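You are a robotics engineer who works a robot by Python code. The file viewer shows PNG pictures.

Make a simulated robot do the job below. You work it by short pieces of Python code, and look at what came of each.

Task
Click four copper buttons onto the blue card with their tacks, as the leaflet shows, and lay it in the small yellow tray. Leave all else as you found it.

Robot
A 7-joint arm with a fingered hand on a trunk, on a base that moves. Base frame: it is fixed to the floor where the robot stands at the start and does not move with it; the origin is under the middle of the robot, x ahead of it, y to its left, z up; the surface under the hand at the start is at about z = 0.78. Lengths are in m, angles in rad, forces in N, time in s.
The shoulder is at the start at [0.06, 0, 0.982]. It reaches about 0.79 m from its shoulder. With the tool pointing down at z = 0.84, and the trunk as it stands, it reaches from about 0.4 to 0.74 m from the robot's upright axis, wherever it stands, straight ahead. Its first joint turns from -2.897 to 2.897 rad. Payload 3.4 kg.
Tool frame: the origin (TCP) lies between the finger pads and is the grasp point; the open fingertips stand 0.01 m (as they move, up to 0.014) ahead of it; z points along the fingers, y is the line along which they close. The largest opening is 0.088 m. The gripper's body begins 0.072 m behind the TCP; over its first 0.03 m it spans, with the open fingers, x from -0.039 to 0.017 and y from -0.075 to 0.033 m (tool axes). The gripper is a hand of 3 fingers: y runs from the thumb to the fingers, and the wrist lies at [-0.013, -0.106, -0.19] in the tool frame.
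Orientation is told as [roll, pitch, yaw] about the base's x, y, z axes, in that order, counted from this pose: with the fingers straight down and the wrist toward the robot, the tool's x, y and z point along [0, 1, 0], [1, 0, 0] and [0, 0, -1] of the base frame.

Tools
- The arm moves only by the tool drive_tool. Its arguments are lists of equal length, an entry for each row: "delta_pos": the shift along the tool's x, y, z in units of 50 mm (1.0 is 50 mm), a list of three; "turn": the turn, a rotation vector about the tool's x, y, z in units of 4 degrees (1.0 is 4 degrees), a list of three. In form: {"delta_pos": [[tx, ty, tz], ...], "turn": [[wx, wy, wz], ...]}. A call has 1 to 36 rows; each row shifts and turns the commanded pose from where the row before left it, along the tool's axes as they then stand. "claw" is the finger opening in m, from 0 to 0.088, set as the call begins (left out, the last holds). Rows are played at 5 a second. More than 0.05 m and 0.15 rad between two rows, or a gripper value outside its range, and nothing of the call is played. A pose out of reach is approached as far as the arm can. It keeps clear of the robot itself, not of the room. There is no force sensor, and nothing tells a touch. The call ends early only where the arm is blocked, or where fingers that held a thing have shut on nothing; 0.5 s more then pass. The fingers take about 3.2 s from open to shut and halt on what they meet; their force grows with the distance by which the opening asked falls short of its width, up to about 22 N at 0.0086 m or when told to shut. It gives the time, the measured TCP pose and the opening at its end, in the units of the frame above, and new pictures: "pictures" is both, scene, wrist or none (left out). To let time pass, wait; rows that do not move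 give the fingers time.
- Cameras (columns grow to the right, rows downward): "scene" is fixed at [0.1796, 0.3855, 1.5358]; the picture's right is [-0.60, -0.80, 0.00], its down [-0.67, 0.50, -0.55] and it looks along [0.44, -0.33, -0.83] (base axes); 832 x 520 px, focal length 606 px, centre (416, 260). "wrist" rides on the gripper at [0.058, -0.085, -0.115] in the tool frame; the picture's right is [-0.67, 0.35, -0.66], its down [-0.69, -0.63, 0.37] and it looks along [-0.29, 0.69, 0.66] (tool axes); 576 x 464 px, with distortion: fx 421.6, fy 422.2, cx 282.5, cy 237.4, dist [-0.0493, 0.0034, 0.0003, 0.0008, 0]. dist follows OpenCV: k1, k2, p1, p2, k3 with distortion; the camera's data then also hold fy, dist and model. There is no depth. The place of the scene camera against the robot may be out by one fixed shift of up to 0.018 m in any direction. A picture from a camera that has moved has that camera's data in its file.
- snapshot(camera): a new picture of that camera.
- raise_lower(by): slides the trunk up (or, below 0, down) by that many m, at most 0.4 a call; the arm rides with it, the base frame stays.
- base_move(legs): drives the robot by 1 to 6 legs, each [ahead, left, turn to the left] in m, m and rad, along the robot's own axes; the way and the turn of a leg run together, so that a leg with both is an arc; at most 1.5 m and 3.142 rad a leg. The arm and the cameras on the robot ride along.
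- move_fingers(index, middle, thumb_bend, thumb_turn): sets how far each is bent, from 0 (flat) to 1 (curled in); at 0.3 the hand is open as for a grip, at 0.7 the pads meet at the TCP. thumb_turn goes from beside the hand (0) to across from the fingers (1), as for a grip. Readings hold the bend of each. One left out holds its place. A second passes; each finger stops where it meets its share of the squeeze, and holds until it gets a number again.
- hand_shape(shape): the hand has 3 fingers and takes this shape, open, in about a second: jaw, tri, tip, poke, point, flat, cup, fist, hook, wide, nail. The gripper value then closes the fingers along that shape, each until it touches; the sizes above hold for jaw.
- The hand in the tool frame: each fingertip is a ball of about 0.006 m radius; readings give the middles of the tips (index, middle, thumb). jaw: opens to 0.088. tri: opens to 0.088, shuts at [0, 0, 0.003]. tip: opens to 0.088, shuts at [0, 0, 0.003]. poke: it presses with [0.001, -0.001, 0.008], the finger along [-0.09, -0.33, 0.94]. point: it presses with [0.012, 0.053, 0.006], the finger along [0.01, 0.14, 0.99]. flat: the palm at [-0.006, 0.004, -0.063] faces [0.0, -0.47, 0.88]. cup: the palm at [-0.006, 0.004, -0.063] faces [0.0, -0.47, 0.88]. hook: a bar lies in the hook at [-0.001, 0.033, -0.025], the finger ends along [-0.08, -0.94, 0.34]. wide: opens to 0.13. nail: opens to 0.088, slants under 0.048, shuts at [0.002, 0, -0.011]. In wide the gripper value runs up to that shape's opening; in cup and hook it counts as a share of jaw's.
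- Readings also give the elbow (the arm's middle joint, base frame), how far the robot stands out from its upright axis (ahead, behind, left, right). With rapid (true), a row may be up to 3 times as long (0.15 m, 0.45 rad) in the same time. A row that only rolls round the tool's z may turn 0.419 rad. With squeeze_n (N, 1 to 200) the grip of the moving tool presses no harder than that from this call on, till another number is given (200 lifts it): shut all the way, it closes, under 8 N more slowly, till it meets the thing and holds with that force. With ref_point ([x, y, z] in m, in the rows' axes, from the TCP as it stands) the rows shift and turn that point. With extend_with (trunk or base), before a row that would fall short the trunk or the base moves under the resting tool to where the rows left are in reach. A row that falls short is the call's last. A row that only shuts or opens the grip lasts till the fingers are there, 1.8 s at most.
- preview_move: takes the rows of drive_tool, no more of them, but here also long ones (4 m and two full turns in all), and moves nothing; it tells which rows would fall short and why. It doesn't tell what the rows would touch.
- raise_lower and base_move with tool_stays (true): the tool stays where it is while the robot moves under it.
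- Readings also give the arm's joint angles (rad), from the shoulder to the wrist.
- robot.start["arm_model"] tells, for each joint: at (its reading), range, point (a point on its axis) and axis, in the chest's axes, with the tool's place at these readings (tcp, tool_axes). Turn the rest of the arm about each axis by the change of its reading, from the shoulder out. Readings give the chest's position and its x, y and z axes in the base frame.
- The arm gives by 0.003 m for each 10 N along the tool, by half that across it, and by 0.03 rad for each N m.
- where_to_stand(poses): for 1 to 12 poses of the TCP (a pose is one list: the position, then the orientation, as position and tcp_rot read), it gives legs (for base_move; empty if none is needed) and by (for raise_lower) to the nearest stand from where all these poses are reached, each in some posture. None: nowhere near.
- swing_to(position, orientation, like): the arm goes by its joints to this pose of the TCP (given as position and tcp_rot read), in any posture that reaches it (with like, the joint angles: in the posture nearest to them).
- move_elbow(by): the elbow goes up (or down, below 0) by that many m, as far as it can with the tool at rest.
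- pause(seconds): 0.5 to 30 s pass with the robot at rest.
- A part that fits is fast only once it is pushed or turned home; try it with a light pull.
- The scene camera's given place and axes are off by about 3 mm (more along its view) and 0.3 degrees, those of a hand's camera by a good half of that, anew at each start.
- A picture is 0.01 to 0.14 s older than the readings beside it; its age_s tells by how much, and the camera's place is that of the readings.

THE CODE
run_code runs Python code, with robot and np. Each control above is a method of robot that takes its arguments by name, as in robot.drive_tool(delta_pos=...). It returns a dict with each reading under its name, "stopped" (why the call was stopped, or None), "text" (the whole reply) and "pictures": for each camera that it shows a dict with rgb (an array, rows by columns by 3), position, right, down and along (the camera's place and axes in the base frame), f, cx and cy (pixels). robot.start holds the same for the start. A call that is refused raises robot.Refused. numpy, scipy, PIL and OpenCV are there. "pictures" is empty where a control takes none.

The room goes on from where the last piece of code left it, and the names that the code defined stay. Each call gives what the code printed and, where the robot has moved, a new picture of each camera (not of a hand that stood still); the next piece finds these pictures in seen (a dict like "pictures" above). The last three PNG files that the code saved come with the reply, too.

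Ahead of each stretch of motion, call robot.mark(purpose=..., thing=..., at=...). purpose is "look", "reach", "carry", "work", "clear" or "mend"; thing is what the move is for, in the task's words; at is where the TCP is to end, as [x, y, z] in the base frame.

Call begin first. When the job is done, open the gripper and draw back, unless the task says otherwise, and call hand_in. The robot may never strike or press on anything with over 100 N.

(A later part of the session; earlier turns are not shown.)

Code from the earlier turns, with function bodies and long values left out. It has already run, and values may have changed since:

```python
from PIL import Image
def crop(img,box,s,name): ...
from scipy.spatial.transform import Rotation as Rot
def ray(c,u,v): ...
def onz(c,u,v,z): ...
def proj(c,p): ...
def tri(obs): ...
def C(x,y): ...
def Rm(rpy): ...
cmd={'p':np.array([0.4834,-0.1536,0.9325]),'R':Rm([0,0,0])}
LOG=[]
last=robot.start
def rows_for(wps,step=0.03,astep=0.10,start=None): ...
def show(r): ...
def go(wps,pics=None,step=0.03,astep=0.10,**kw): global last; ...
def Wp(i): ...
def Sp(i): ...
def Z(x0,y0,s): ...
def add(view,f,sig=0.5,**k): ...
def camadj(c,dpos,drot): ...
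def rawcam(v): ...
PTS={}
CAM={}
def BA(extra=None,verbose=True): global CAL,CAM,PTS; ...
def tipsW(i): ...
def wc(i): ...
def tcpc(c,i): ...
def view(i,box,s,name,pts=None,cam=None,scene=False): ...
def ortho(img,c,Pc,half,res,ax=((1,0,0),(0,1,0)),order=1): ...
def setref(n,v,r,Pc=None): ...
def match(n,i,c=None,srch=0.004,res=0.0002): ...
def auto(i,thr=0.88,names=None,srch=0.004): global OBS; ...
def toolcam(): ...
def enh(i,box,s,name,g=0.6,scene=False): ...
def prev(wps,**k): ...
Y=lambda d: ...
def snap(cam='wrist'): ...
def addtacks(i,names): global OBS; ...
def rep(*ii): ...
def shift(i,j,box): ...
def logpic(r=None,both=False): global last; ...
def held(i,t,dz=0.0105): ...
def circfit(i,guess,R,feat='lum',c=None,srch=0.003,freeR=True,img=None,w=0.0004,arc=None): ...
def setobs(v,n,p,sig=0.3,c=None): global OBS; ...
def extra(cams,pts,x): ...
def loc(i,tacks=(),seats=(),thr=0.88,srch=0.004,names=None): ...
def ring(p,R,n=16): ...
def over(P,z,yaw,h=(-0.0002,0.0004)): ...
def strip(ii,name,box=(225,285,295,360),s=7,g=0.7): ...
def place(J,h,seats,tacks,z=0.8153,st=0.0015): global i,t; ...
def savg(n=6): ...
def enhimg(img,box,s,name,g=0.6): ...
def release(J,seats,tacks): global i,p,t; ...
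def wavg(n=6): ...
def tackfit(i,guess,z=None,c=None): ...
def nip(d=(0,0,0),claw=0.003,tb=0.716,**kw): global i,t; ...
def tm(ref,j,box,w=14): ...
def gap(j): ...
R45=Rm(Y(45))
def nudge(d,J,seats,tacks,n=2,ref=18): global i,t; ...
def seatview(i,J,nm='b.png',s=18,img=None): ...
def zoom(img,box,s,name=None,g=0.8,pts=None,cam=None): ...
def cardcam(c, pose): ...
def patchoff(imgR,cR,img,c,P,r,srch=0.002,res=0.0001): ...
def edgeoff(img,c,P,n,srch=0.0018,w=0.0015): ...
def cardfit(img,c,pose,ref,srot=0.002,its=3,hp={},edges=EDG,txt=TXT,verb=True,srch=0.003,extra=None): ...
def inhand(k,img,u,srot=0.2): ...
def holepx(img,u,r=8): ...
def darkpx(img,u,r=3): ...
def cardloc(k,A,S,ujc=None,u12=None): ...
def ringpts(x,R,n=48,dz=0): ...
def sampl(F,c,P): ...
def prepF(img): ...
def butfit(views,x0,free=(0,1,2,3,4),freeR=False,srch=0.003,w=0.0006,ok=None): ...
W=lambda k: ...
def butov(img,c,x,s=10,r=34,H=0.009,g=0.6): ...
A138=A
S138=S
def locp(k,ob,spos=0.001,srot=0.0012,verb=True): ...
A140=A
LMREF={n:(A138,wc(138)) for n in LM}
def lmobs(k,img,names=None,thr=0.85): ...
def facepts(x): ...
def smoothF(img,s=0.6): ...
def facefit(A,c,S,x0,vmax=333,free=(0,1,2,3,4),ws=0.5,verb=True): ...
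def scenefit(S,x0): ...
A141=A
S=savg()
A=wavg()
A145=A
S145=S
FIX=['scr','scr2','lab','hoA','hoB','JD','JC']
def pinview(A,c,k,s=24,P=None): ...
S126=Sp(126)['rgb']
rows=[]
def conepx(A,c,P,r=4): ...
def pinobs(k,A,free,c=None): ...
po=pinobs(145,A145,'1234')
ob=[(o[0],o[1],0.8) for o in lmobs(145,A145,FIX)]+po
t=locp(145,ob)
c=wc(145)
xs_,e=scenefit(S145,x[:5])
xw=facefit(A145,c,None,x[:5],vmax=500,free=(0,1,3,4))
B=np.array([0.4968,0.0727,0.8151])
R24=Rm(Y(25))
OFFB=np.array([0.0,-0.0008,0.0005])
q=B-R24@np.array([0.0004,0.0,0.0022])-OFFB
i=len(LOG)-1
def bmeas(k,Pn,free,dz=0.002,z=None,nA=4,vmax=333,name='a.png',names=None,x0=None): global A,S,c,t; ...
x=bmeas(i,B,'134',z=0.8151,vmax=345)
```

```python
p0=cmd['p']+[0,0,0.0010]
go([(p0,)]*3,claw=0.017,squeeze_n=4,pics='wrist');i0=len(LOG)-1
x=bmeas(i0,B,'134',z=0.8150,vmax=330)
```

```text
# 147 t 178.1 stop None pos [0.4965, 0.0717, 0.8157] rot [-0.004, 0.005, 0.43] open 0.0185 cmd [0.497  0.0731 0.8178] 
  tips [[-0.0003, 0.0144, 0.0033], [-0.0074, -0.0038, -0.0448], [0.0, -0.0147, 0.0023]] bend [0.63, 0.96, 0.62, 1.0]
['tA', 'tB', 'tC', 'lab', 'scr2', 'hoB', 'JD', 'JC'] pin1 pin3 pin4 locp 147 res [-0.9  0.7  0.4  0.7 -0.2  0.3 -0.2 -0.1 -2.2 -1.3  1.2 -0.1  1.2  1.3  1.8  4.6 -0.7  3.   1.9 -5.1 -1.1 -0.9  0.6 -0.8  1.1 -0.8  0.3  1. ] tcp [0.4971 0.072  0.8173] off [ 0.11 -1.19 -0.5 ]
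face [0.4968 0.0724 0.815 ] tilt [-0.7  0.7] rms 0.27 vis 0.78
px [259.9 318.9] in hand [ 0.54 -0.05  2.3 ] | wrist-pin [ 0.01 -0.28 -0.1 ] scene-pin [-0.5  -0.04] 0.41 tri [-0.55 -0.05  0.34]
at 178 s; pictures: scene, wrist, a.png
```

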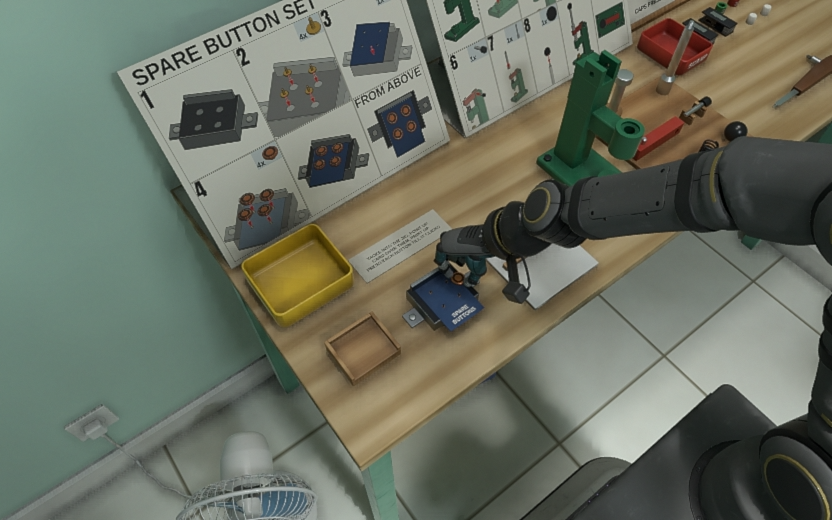

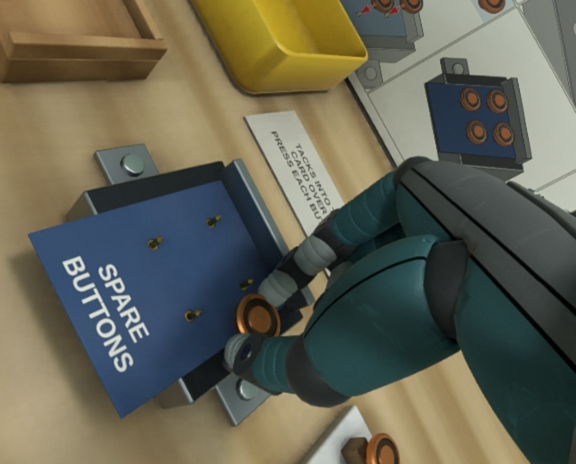

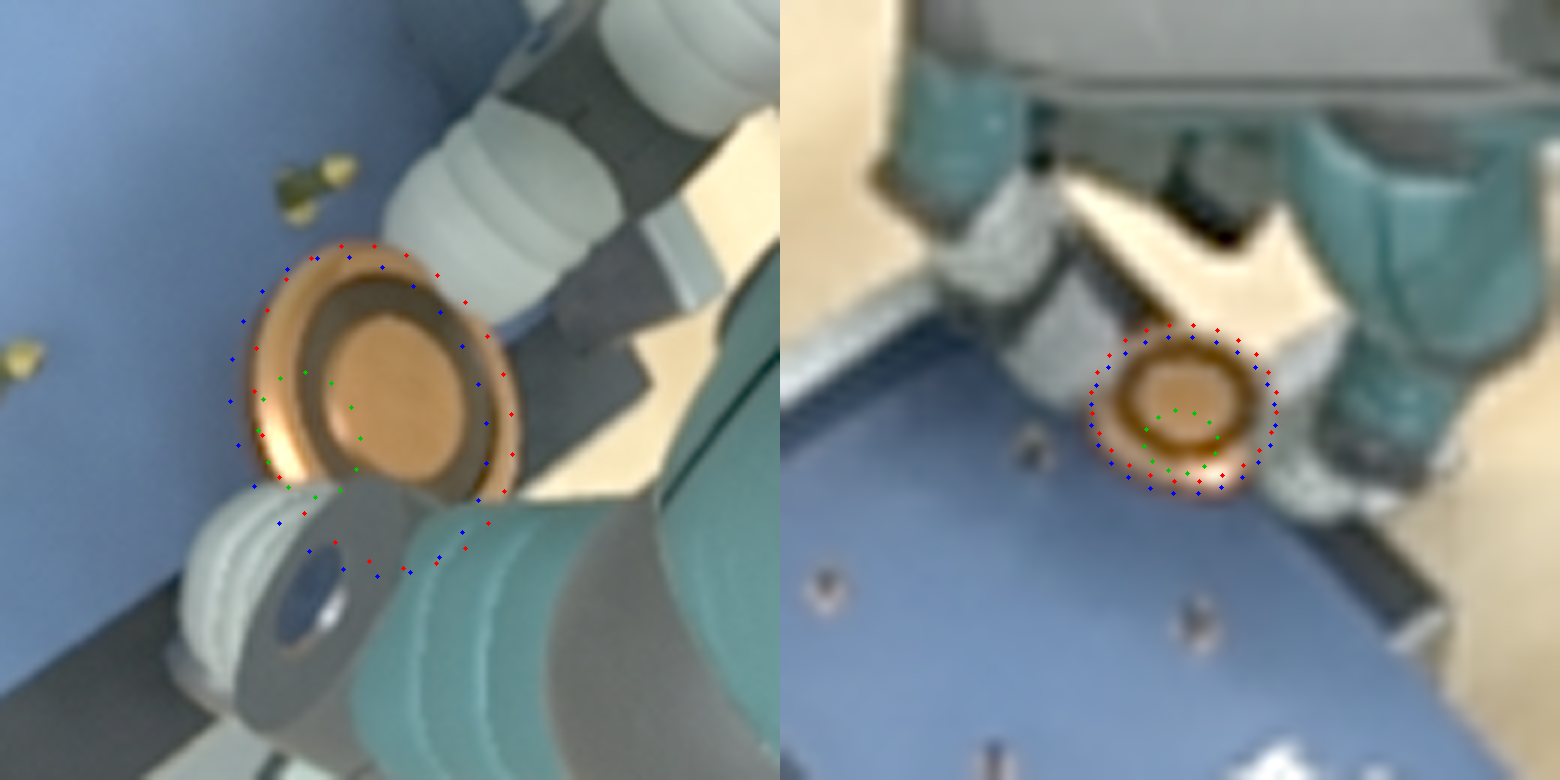

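```python
Pn=PTS['p3'];HB=np.array([0.0005,0.0,0.0022]);OFFB=np.array([0.0003,-0.0008,0.0])
q=np.array([Pn[0],Pn[1],0.8226])-R45@HB-OFFB;p0=cmd['p'].copy()
robot.mark(purpose='carry',thing='first copper button',at=(q-[0,0,0.005]).tolist())
go([(p0+[0,0,0.003],),(p0+[-0.002,0.001,0.009],Y(29)),(q+[0.002,-0.001,0.0025],R45),(q+[0,0,0.001],),(q,)],pics='wrist');i=len(LOG)-1
x=bmeas(i,Pn,'124',dz=0.0022,vmax=330)
```

```text
# 148 t 179.8 stop None pos [0.4771, 0.0849, 0.8249] rot [-0.005, 0.001, 0.778] open 0.0187 cmd [0.4778 0.086  0.8248] 
  tips [[-0.0003, 0.0144, 0.0033], [-0.0072, -0.0024, -0.0466], [0.0006, -0.0141, 0.0018]] bend [0.62, 0.98, 0.62, 1.0]
['tA', 'tB', 'tC', 'scr', 'scr2', 'hoA', 'hoB', 'JD', 'JC'] pin1 pin2 pin4 locp 148 res [-0.9  0.2  0.4  0.7 -0.1  0.  -0.4  1.  -1.1 -2.2  1.5  0.   0.9 -0.3  0.8  0.2  1.3  2.   0.3  1.7 -2.2 -5.6  0.4 -0.3  0.4  0.6 -1.1  0.8  0.4 -0.2] tcp [0.4787 0.0847 0.8253] off [ 1.   -1.39  0.53]
face [0.4787 0.0857 0.8231] tilt [ 0.2 -0.2] rms 0.11 vis 0.8
px [260.4 317.9] in hand [0.75 0.73 2.2 ] | wrist-pin [ 1.03  0.1  18.93] scene-pin [0.65 0.06] 0.32 tri [ 0.61  0.1  19.29]
at 180 s; pictures: scene, wrist, a.png
```

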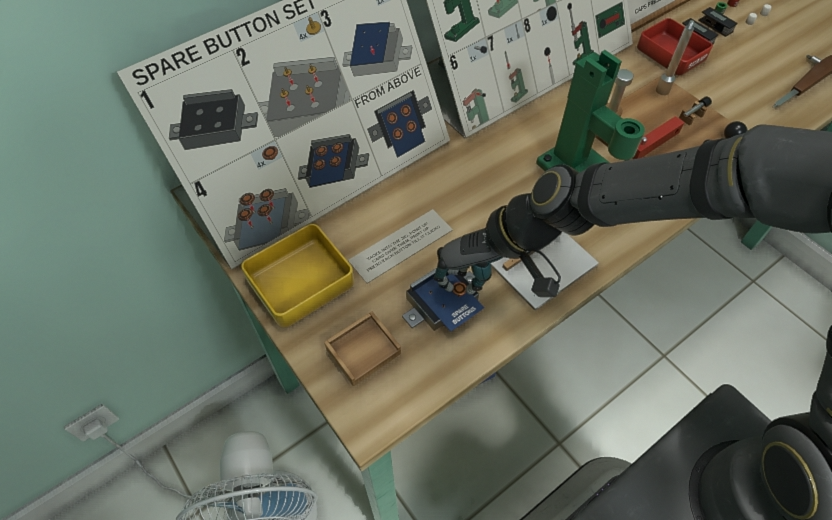

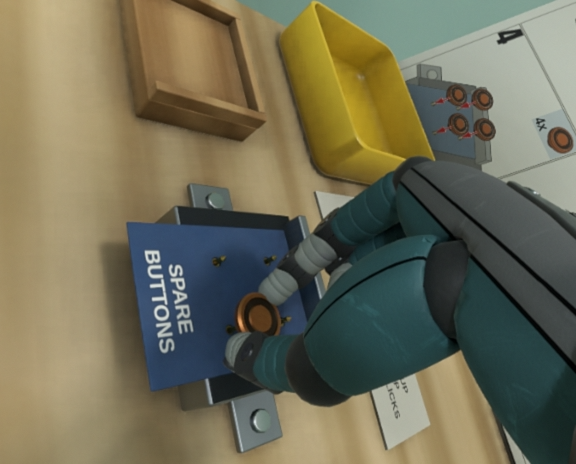

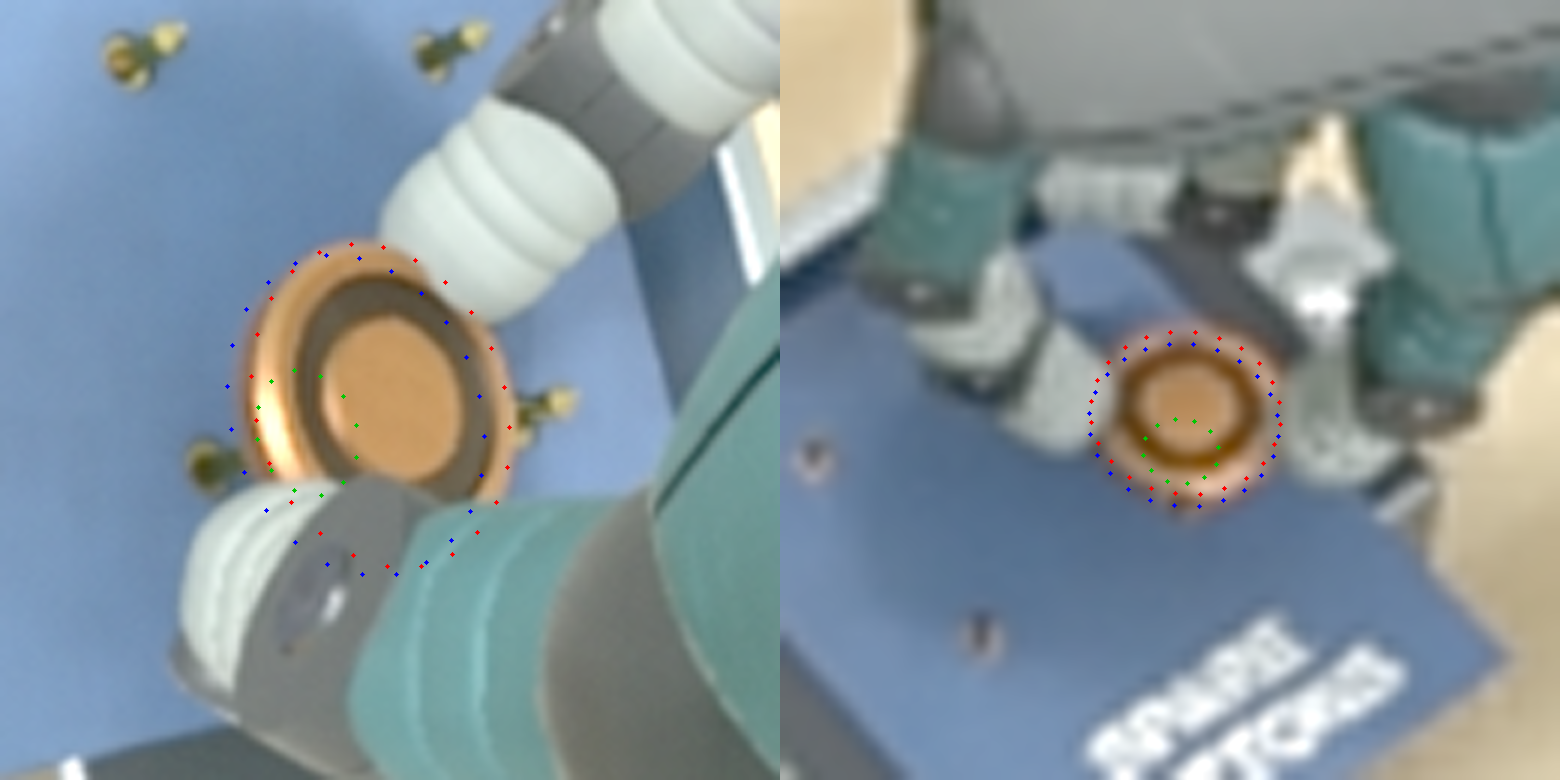

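```python
p0=cmd['p'].copy()
go([(p0+[-0.0008,-0.0001,-0.0012],),(p0+[-0.0008,-0.0001,-0.004],)],pics='wrist');i=len(LOG)-1
x=bmeas(i,Pn,'124',dz=0.002,vmax=330)
```

```text
# 149 t 180.5 stop None pos [0.4769, 0.0846, 0.82] rot [-0.005, 0.001, 0.778] open 0.0187 cmd [0.477  0.0859 0.8208] 
  tips [[-0.0003, 0.0144, 0.0033], [-0.0072, -0.0024, -0.0466], [0.0006, -0.0141, 0.0018]] bend [0.62, 0.98, 0.62, 1.0]
['tA', 'tB', 'tC', 'scr', 'scr2', 'hoA', 'hoB', 'JD', 'JC'] pin2 pin4 locp 149 res [-0.6  0.5  0.6  0.9  0.1  0.4 -0.6  0.9 -0.6 -2.2  1.9 -0.5  1.7 -0.1  1.1  0.5  1.5  2.2 -1.  -3.7 -0.1  0.5  0.1 -0.3 -0.4  0.8  0.1  0.3] tcp [0.478  0.0851 0.8212] off [ 1.03 -0.85  0.36]
face [0.4775 0.0857 0.8192] tilt [0.1 0.2] rms 0.12 vis 0.8
px [260.4 318. ] in hand [0.82 0.07 2.  ] | wrist-pin [-0.24  0.12 14.96] scene-pin [-0.19  0.04] 0.32 tri [-0.27  0.09 15.04]
at 180 s; pictures: scene, wrist, a.png
```

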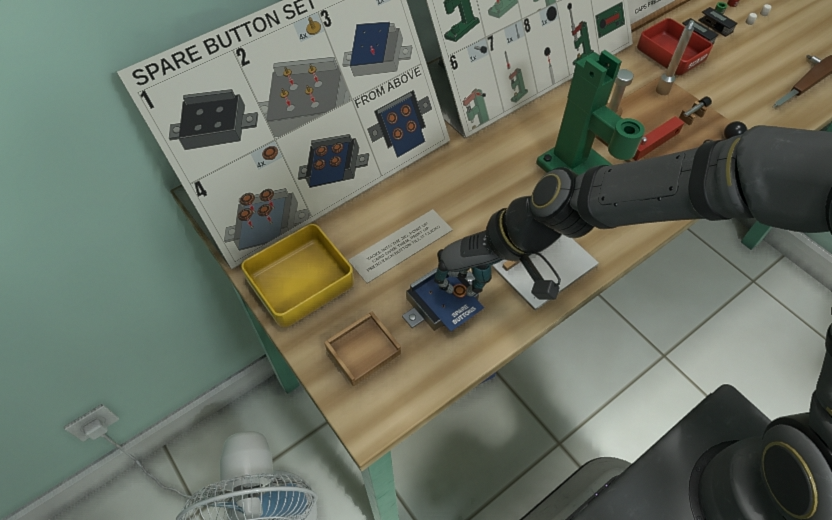

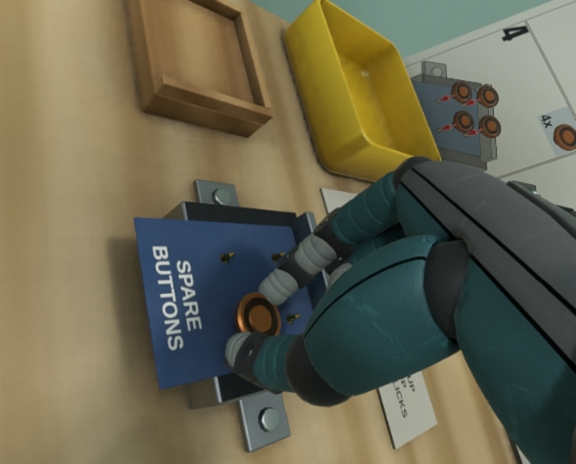

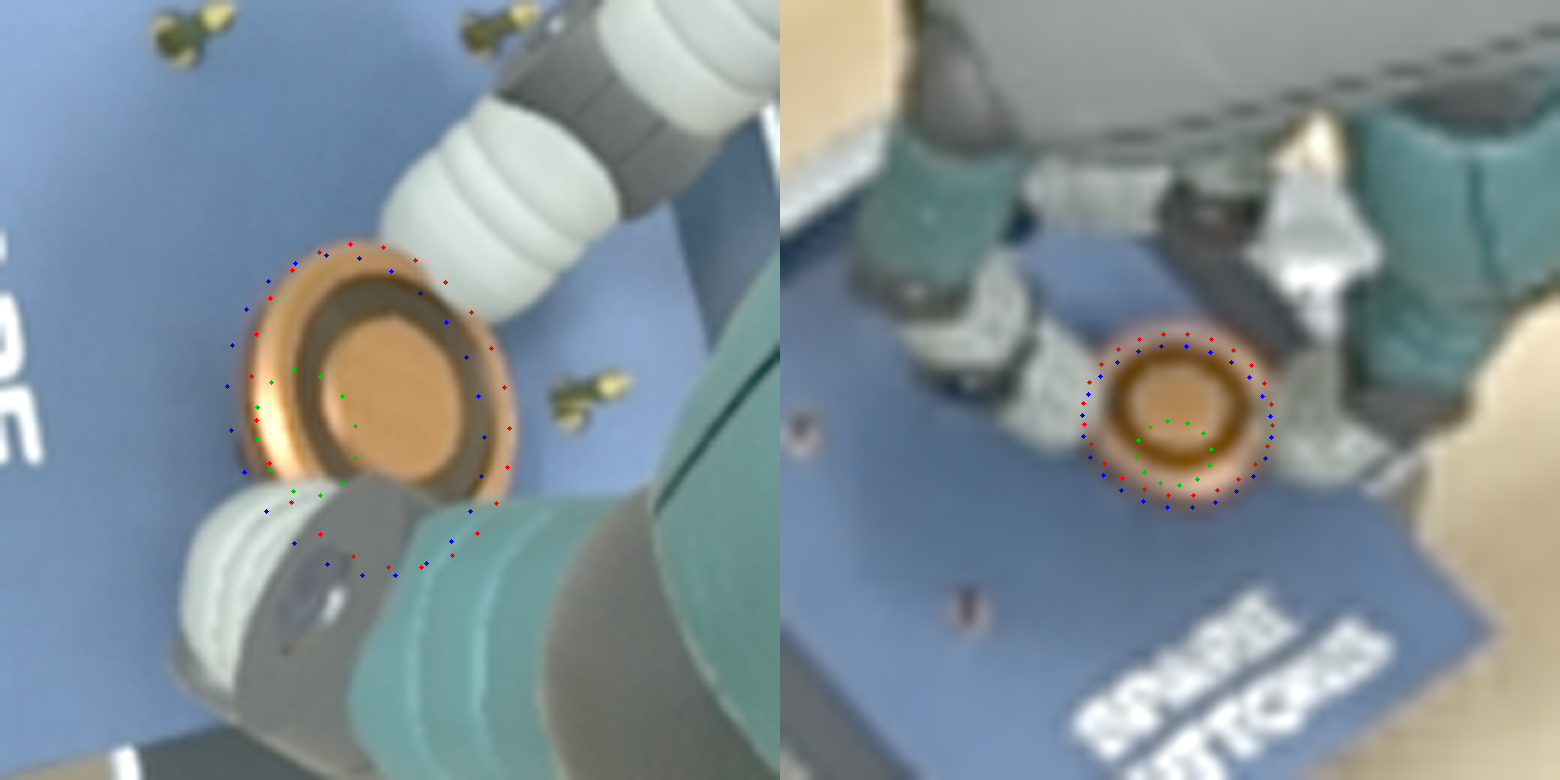

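```python
p0=cmd['p'].copy()
go([(p0+[0.0001,0,-0.001],),(p0+[0.0001,0,-0.0018],)],pics='wrist');i=len(LOG)-1
x=bmeas(i,Pn,'124',dz=0.002,vmax=330)
```

```text
# 150 t 181.1 stop None pos [0.4778, 0.0843, 0.8186] rot [-0.005, 0.001, 0.778] open 0.0187 cmd [0.4771 0.0859 0.819 ] 
  tips [[-0.0003, 0.0144, 0.0033], [-0.0072, -0.0024, -0.0466], [0.0006, -0.0141, 0.0018]] bend [0.62, 0.98, 0.62, 1.0]
['tA', 'tB', 'tC', 'scr', 'scr2', 'hoA', 'hoB', 'JD', 'JC'] pin2 pin4 locp 150 res [-0.8  0.4  0.7  1.   0.2  0.3 -0.1  1.8 -0.8 -1.7  1.2  0.   1.1 -0.2  0.9  0.9  2.   3.3 -1.4 -2.5  0.1  0.   1.2 -0.5  0.3  0.3 -0.1  0.5] tcp [0.4783 0.0847 0.8194] off [ 1.26 -1.21  0.45]
face [0.4779 0.0855 0.8174] tilt [0.3 0.1] rms 0.12 vis 0.8
px [260.4 318. ] in hand [0.84 0.21 2.  ] | wrist-pin [ 0.16 -0.12 13.25] scene-pin [-0.3  -0.11] 0.35 tri [-0.3  -0.11 13.58]
at 181 s; pictures: scene, wrist, a.png
```

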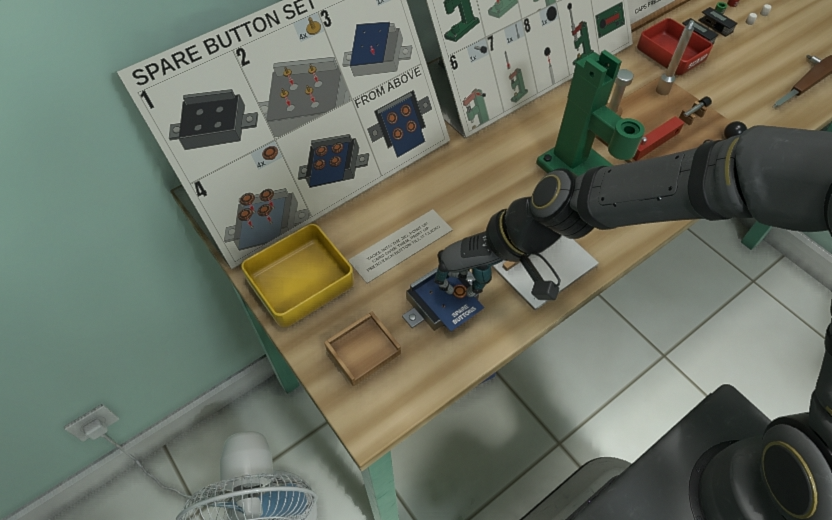

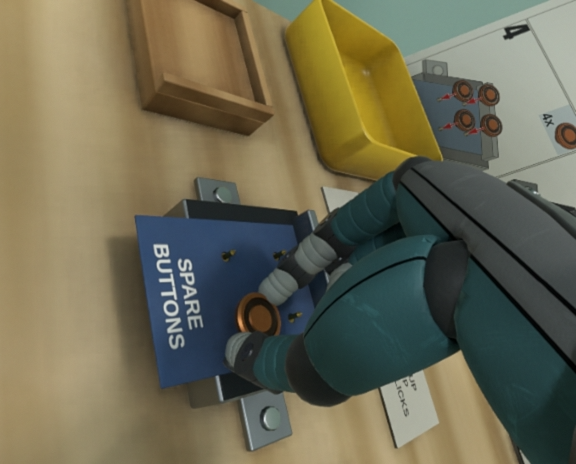

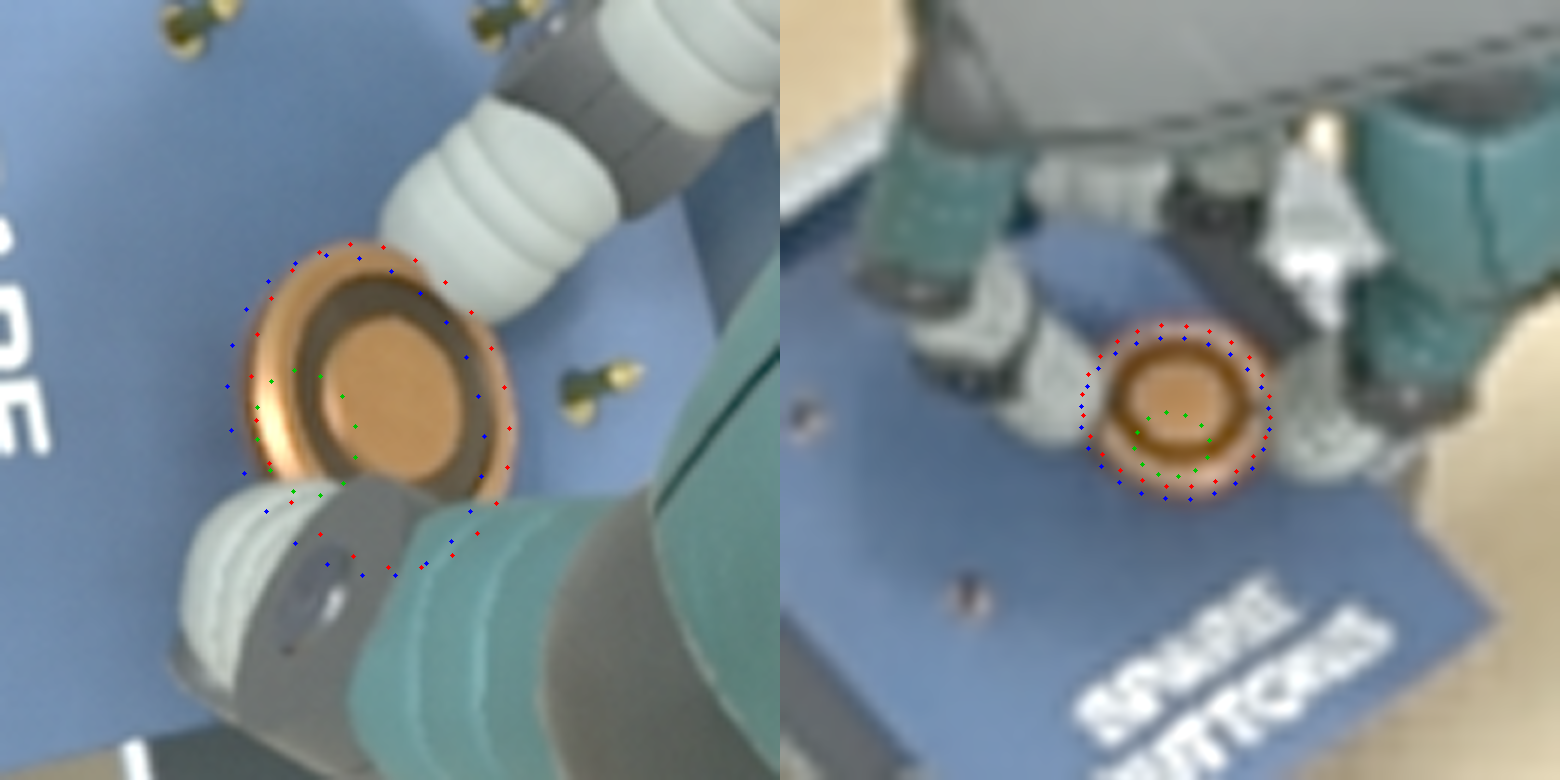

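```python
p0=cmd['p'].copy()
go([(p0+[0,0,-0.001],),(p0+[0,0,-0.0018],)],pics='wrist');i=len(LOG)-1
x=bmeas(i,Pn,'124',dz=0.002,vmax=330)
```

```text
# 151 t 181.7 stop None pos [0.4757, 0.0854, 0.8166] rot [-0.003, 0.002, 0.778] open 0.0187 cmd [0.4771 0.0859 0.8172] 
  tips [[-0.0003, 0.0144, 0.0033], [-0.0072, -0.0024, -0.0466], [0.0006, -0.0141, 0.0018]] bend [0.62, 0.98, 0.62, 1.0]
['tA', 'tB', 'tC', 'scr', 'scr2', 'hoA', 'hoB', 'JD', 'JC'] pin2 pin4 locp 151 res [-0.4 -0.3  1.1  0.2  0.6 -0.4 -0.   1.5 -0.3 -2.2  1.5 -0.9  1.6 -0.6  1.6  0.3  2.2  2.6 -1.  -4.6 -0.9  2.6  0.4 -0.1  0.1  0.8  0.   0.4] tcp [0.4775 0.0846 0.8179] off [ 0.49 -1.36  0.66]
face [0.4775 0.0853 0.8159] tilt [ 0.4 -0. ] rms 0.11 vis 0.8
px [260.4 318. ] in hand [0.51 0.45 2.  ] | wrist-pin [-0.2  -0.33 11.66] scene-pin [-0.51 -0.29] 0.38 tri [-0.48 -0.32 11.84]
at 182 s; pictures: scene, wrist, a.png
```

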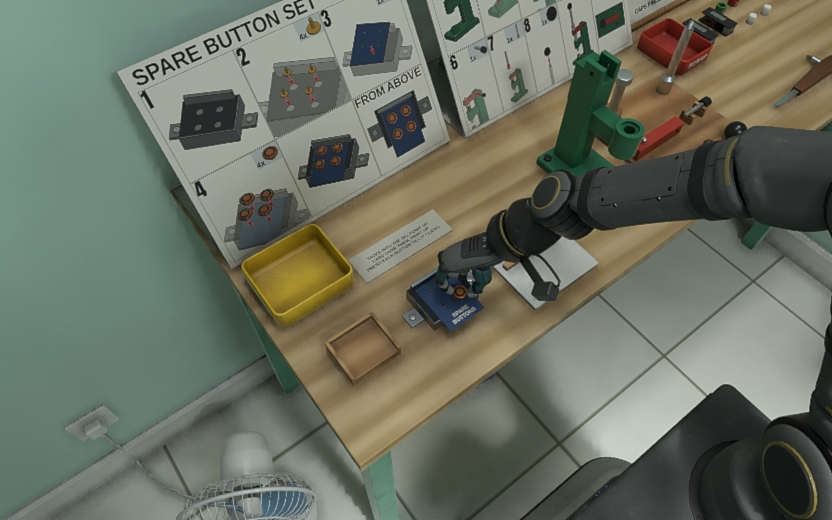

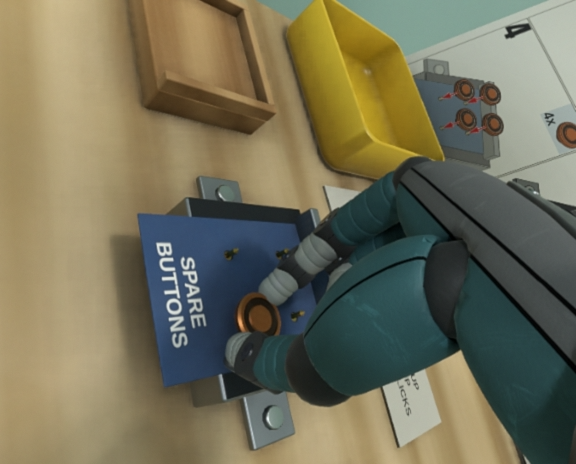

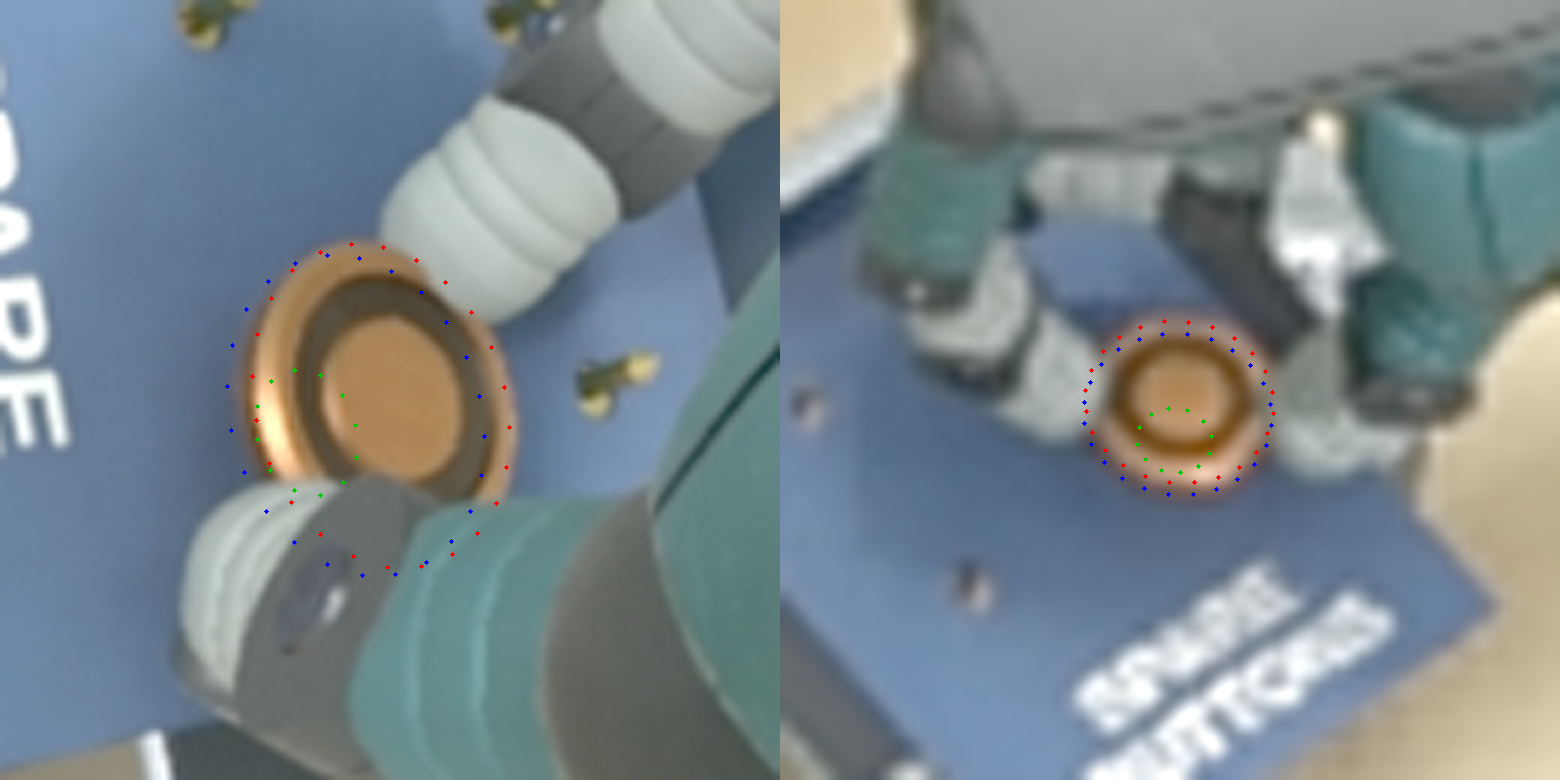

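```python
p0=cmd['p'].copy()
robot.mark(purpose='clear',thing='first copper button',at=p0.tolist())
go([(p0,)],claw=0.026,pics='wrist');i=len(LOG)-1
x=bmeas(i,Pn,'124',z=0.8151,vmax=340)
strip([151,i],'b.png',box=(215,265,305,385),s=8)
```

```text
# 152 t 183.1 stop None pos [0.477, 0.0847, 0.8157] rot [-0.004, -0.001, 0.78] open 0.0255 cmd [0.4771 0.0859 0.8172] 
  tips [[0.0, 0.0192, 0.0031], [-0.0073, -0.0033, -0.0413], [0.0005, -0.0195, 0.0031]] bend [0.58, 0.94, 0.59, 1.0]
['tA', 'tB', 'tC', 'scr', 'scr2', 'hoA', 'hoB', 'JD', 'JC'] pin2 pin4 locp 152 res [-1.  -0.1  0.4  0.2 -0.1 -0.4 -0.5  1.7 -0.6 -2.1  1.2 -0.7  1.5 -0.3  1.1  0.5  1.6  2.9 -1.8 -3.9  0.4  1.6  0.6 -1.3  0.2  0.9  0.2 -0.1] tcp [0.4783 0.0855 0.8174] off [ 1.27 -0.47  0.21]
face [0.4786 0.0856 0.8151] tilt [-0.  -0.4] rms 0.11 vis 0.99
px [262.1 318.3] in hand [-0.1   0.31  2.31] | wrist-pin [ 0.92  0.03 10.9 ] scene-pin [ 0.16 -0.3 ] 0.36 tri [-0.1  -0.04 11.85]
at 183 s; pictures: scene, wrist, a.png, b.png
```

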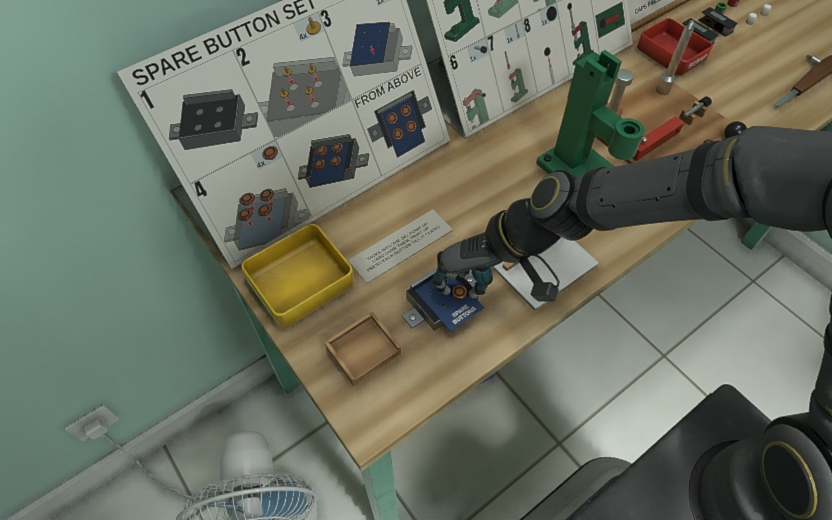

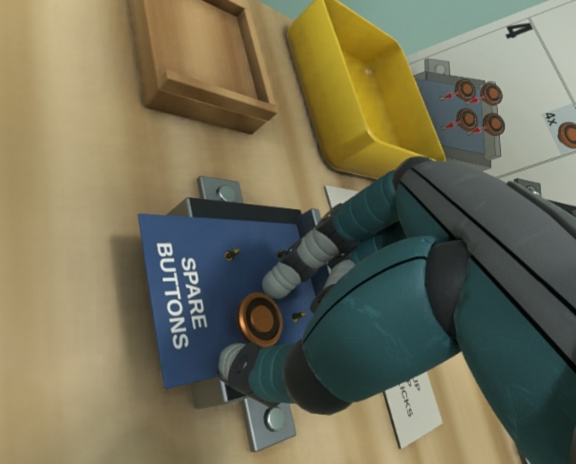

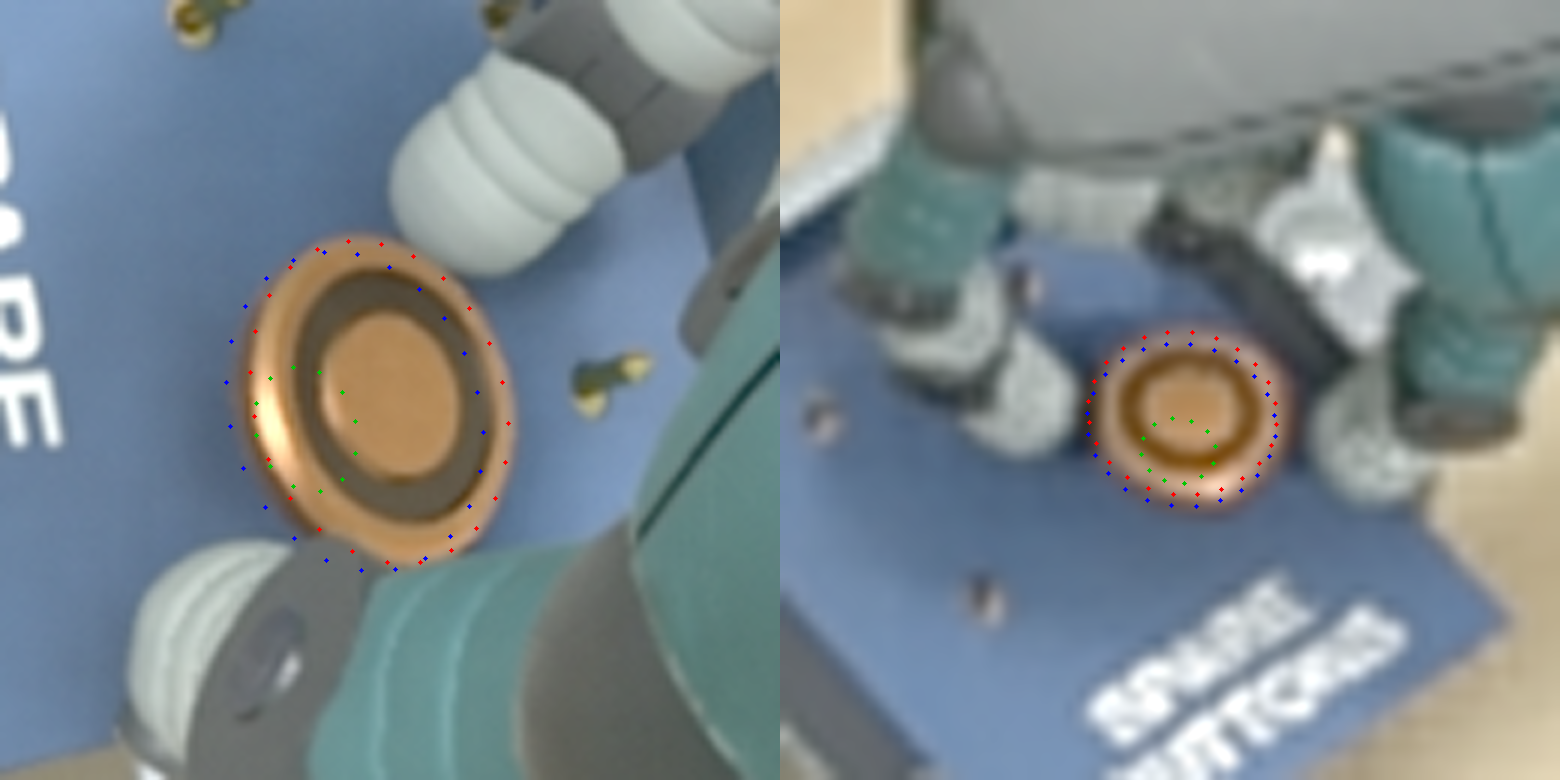

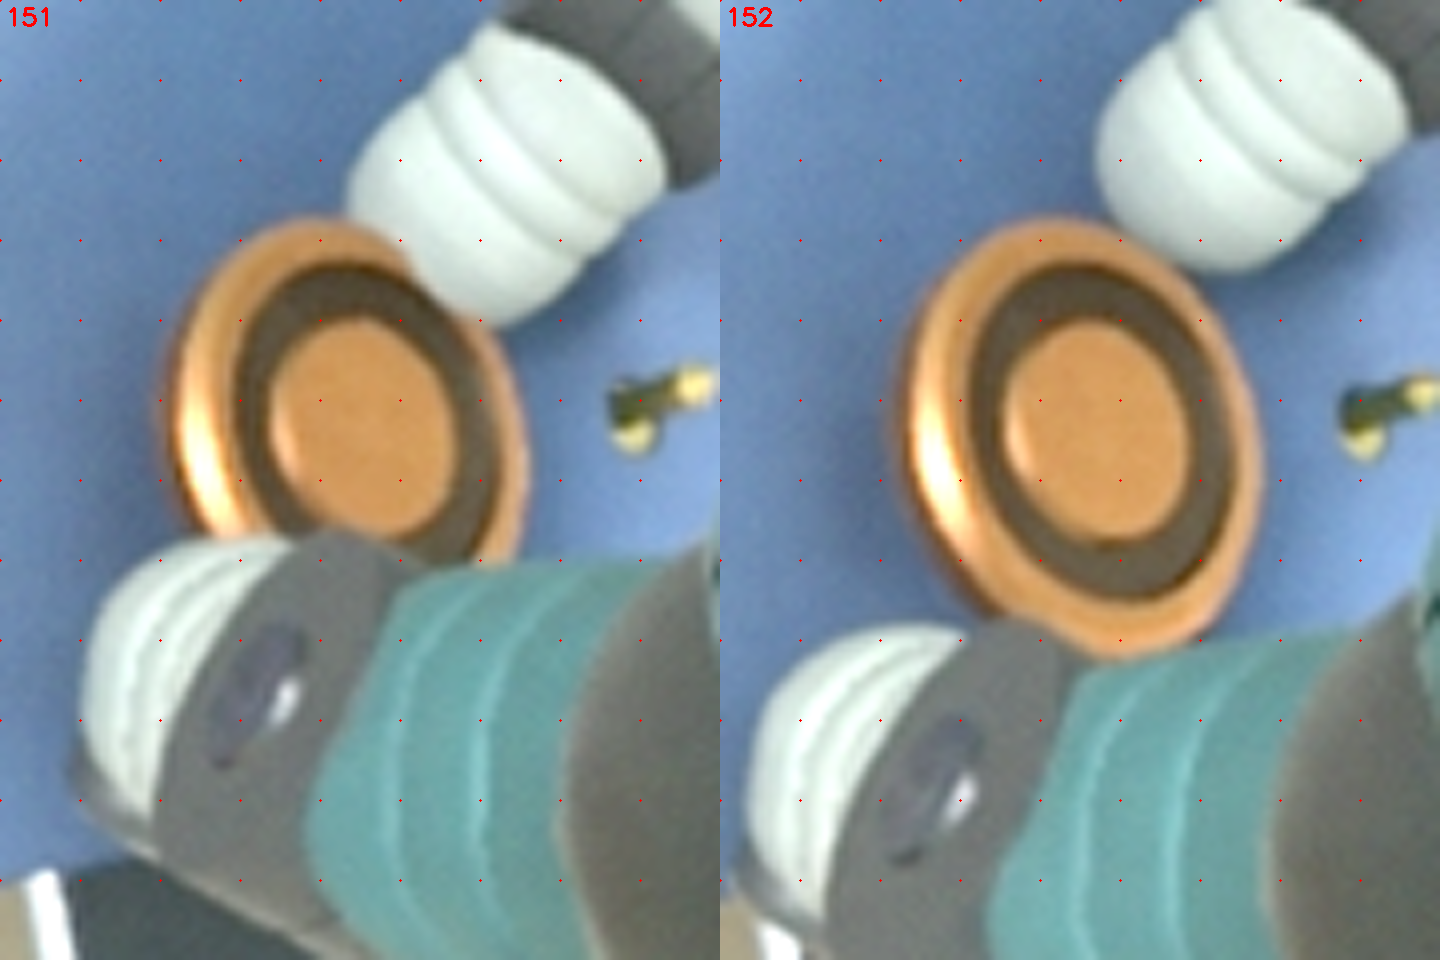

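```python
RPR=R45@Rot.from_rotvec([np.radians(5),0,0]).as_matrix()
IDX=np.array([-0.0003,0.0197,0.0042]);OFFB=np.array([0.0008,-0.0009,0.0004])
def presspos(Pn,ztop,R=None): return np.array([Pn[0],Pn[1],ztop+0.0059])-(RPR if R is None else R)@IDX-OFFB
q=presspos(Pn,0.8160);p0=cmd['p'].copy();print(q)
robot.mark(purpose='work',thing='first copper button',at=(q-[0,0,0.002]).tolist())
go([(p0+[0,0,0.007],),([p0[0]-0.003,p0[1]-0.003,q[2]+0.001],RPR),(q+[0.001,0.001,0.002],),(q+[0,0,0.001],)],pics='wrist');i=len(LOG)-1
A=wavg(3);S=savg();ob=[(o[0],o[1],0.5) for o in lmobs(i,A)];locp(i,ob,verb=False);t=locp(i,ob+pinobs(i,A,'124'));c=wc(i)
print('ball-pin',(t+RPR@IDX-Pn)*1000)
x=np.r_[Pn[:2],0.816,0,0];Image.fromarray(np.hstack([butov(A,c,x,s=6,r=65),butov(S,CAM['S'],x,s=13,r=30)])).save('a.png')
```

```text
[0.4631 0.0731 0.8274]
# 153 t 184.4 stop None pos [0.4627, 0.0702, 0.8266] rot [0.001, 0.09, 0.777] open 0.0254 cmd [0.4631 0.0731 0.8284] 
  tips [[0.0, 0.0192, 0.0031], [-0.0066, -0.0034, -0.0395], [0.0005, -0.0195, 0.0031]] bend [0.58, 0.93, 0.59, 1.0]
['tA', 'tB', 'tC', 'scr2', 'hoA', 'hoB', 'JD'] pin1 pin2 pin4 locp 153 res [-0.3 -0.5  1.1  0.1  0.5 -0.6 -0.7 -2.6  0.8 -0.8  1.3 -0.8  0.9  0.1  1.3  3.4 -0.7 -8.1 -1.6  1.7  1.6  0.1 -1.   1.  -0.1 -0.3] tcp [0.4631 0.0723 0.8277] off [ 0.06 -0.78 -0.73]
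ball-pin [-0.7371  0.1187 17.5715]
at 185 s; pictures: scene, wrist, a.png
```

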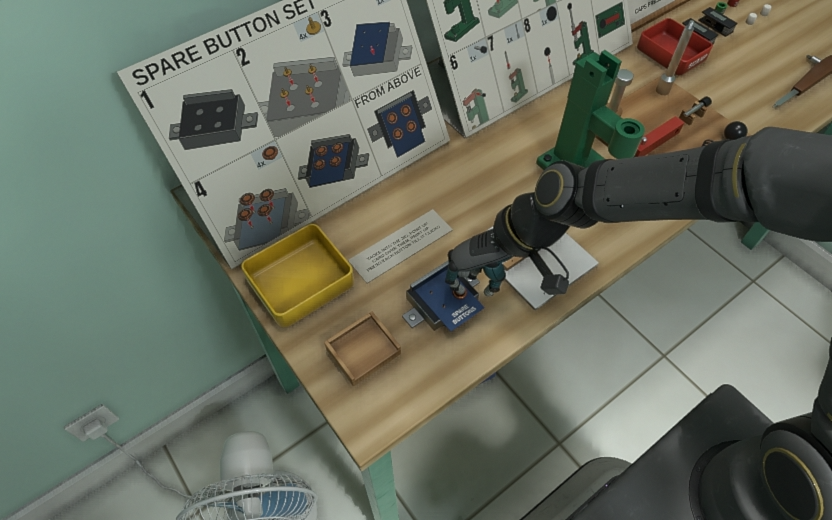

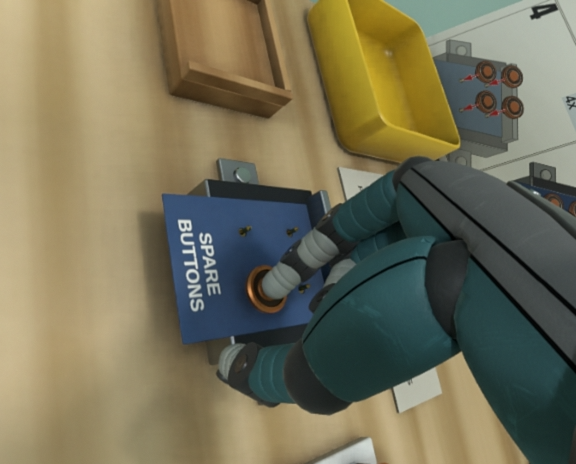

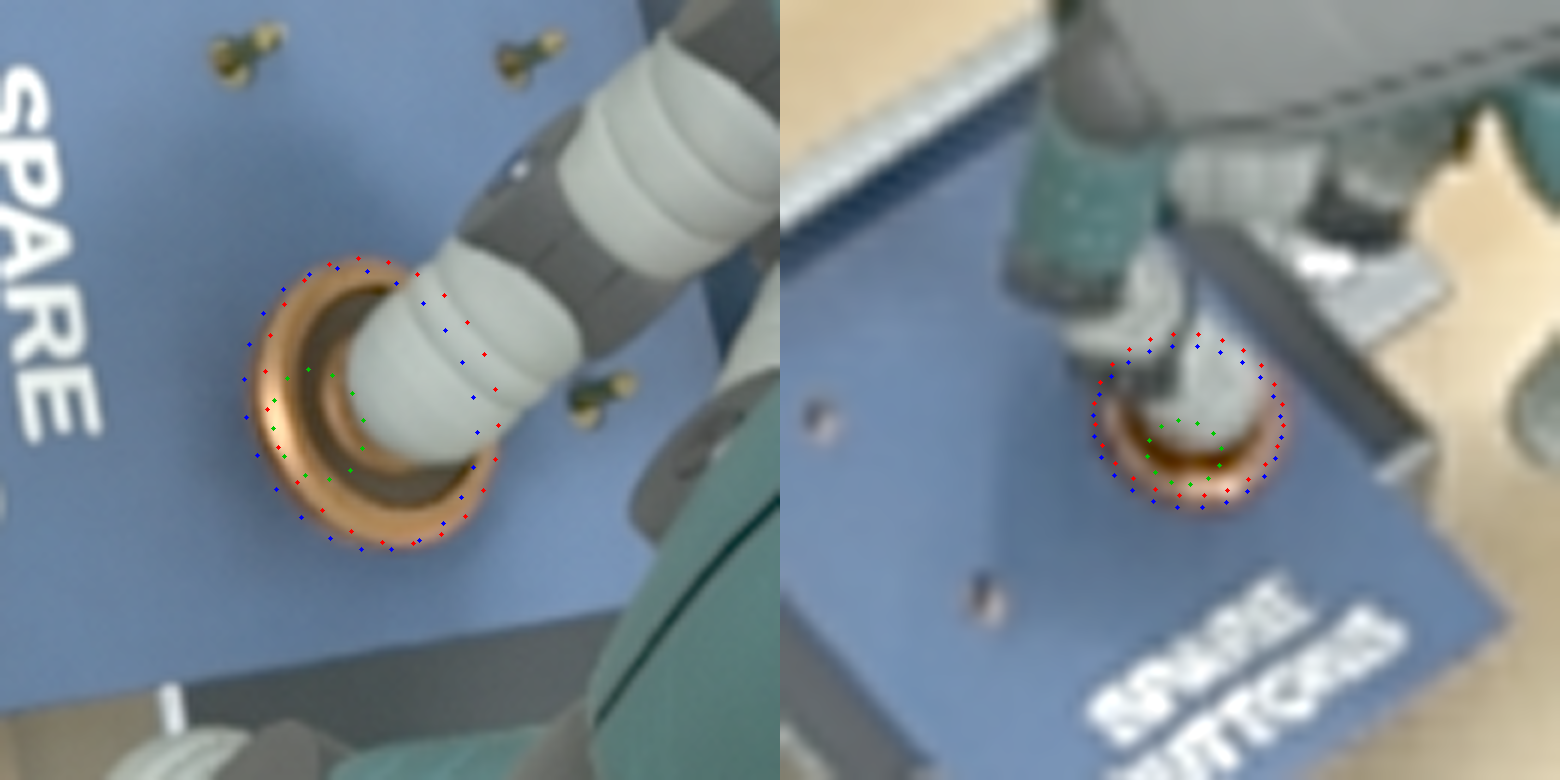

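```python
LOG[153]['A']=A;LOG[153]['S']=S
p0=cmd['p'].copy()
go([(p0+[0.0004,0,-0.002],),(p0+[0.0004,0,-0.0045],),(p0+[0.0004,0,-0.007],)],pics='wrist');i=len(LOG)-1
def pmeas(i,Pn,free,ref):
    global A,S,t,c
    A=wavg(3);S=savg();LOG[i]['A']=A;LOG[i]['S']=S;ob=[(o[0],o[1],0.5) for o in lmobs(i,A)];locp(i,ob,verb=False,srot=0.004,spos=0.002);t=locp(i,ob+pinobs(i,A,free),srot=0.004,spos=0.002);c=wc(i)
    print('ball-pin',(t+RPR@IDX-Pn)*1000)
    x=np.r_[Pn[:2],0.816,0,0];Image.fromarray(np.vstack([np.hstack([butov(LOG[k]['A'],wc(k),x,s=7,r=40),butov(LOG[k]['S'],CAM['S'],x,s=14,r=20)]) for k in (ref,i)])).save('a.png')
pmeas(i,Pn,'124',153)
```

```text
# 154 t 185.6 stop None pos [0.4622, 0.0726, 0.8238] rot [-0.001, 0.084, 0.779] open 0.0262 cmd [0.4635 0.0731 0.8214] 
  tips [[0.0001, 0.0166, 0.0034], [-0.0066, -0.0034, -0.0395], [0.0005, -0.0195, 0.0031]] bend [0.6, 0.93, 0.59, 1.0]
['tA', 'tB', 'tC', 'scr2', 'hoA', 'hoB', 'JD'] pin1 pin2 pin4 locp 154 res [-0.   0.   1.   1.   0.8  0.3 -1.2 -1.5  0.2 -0.7  1.  -0.1 -0.2  0.3  0.9  5.4 -0.3 -2.5 -1.1 -0.1  0.9 -0.7 -0.3  1.2 -0.3  0.7] tcp [0.4648 0.0727 0.8244] off [ 1.3  -0.36  3.03]
ball-pin [ 0.9028  0.5375 14.3342]
at 186 s; pictures: scene, wrist, a.png
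```

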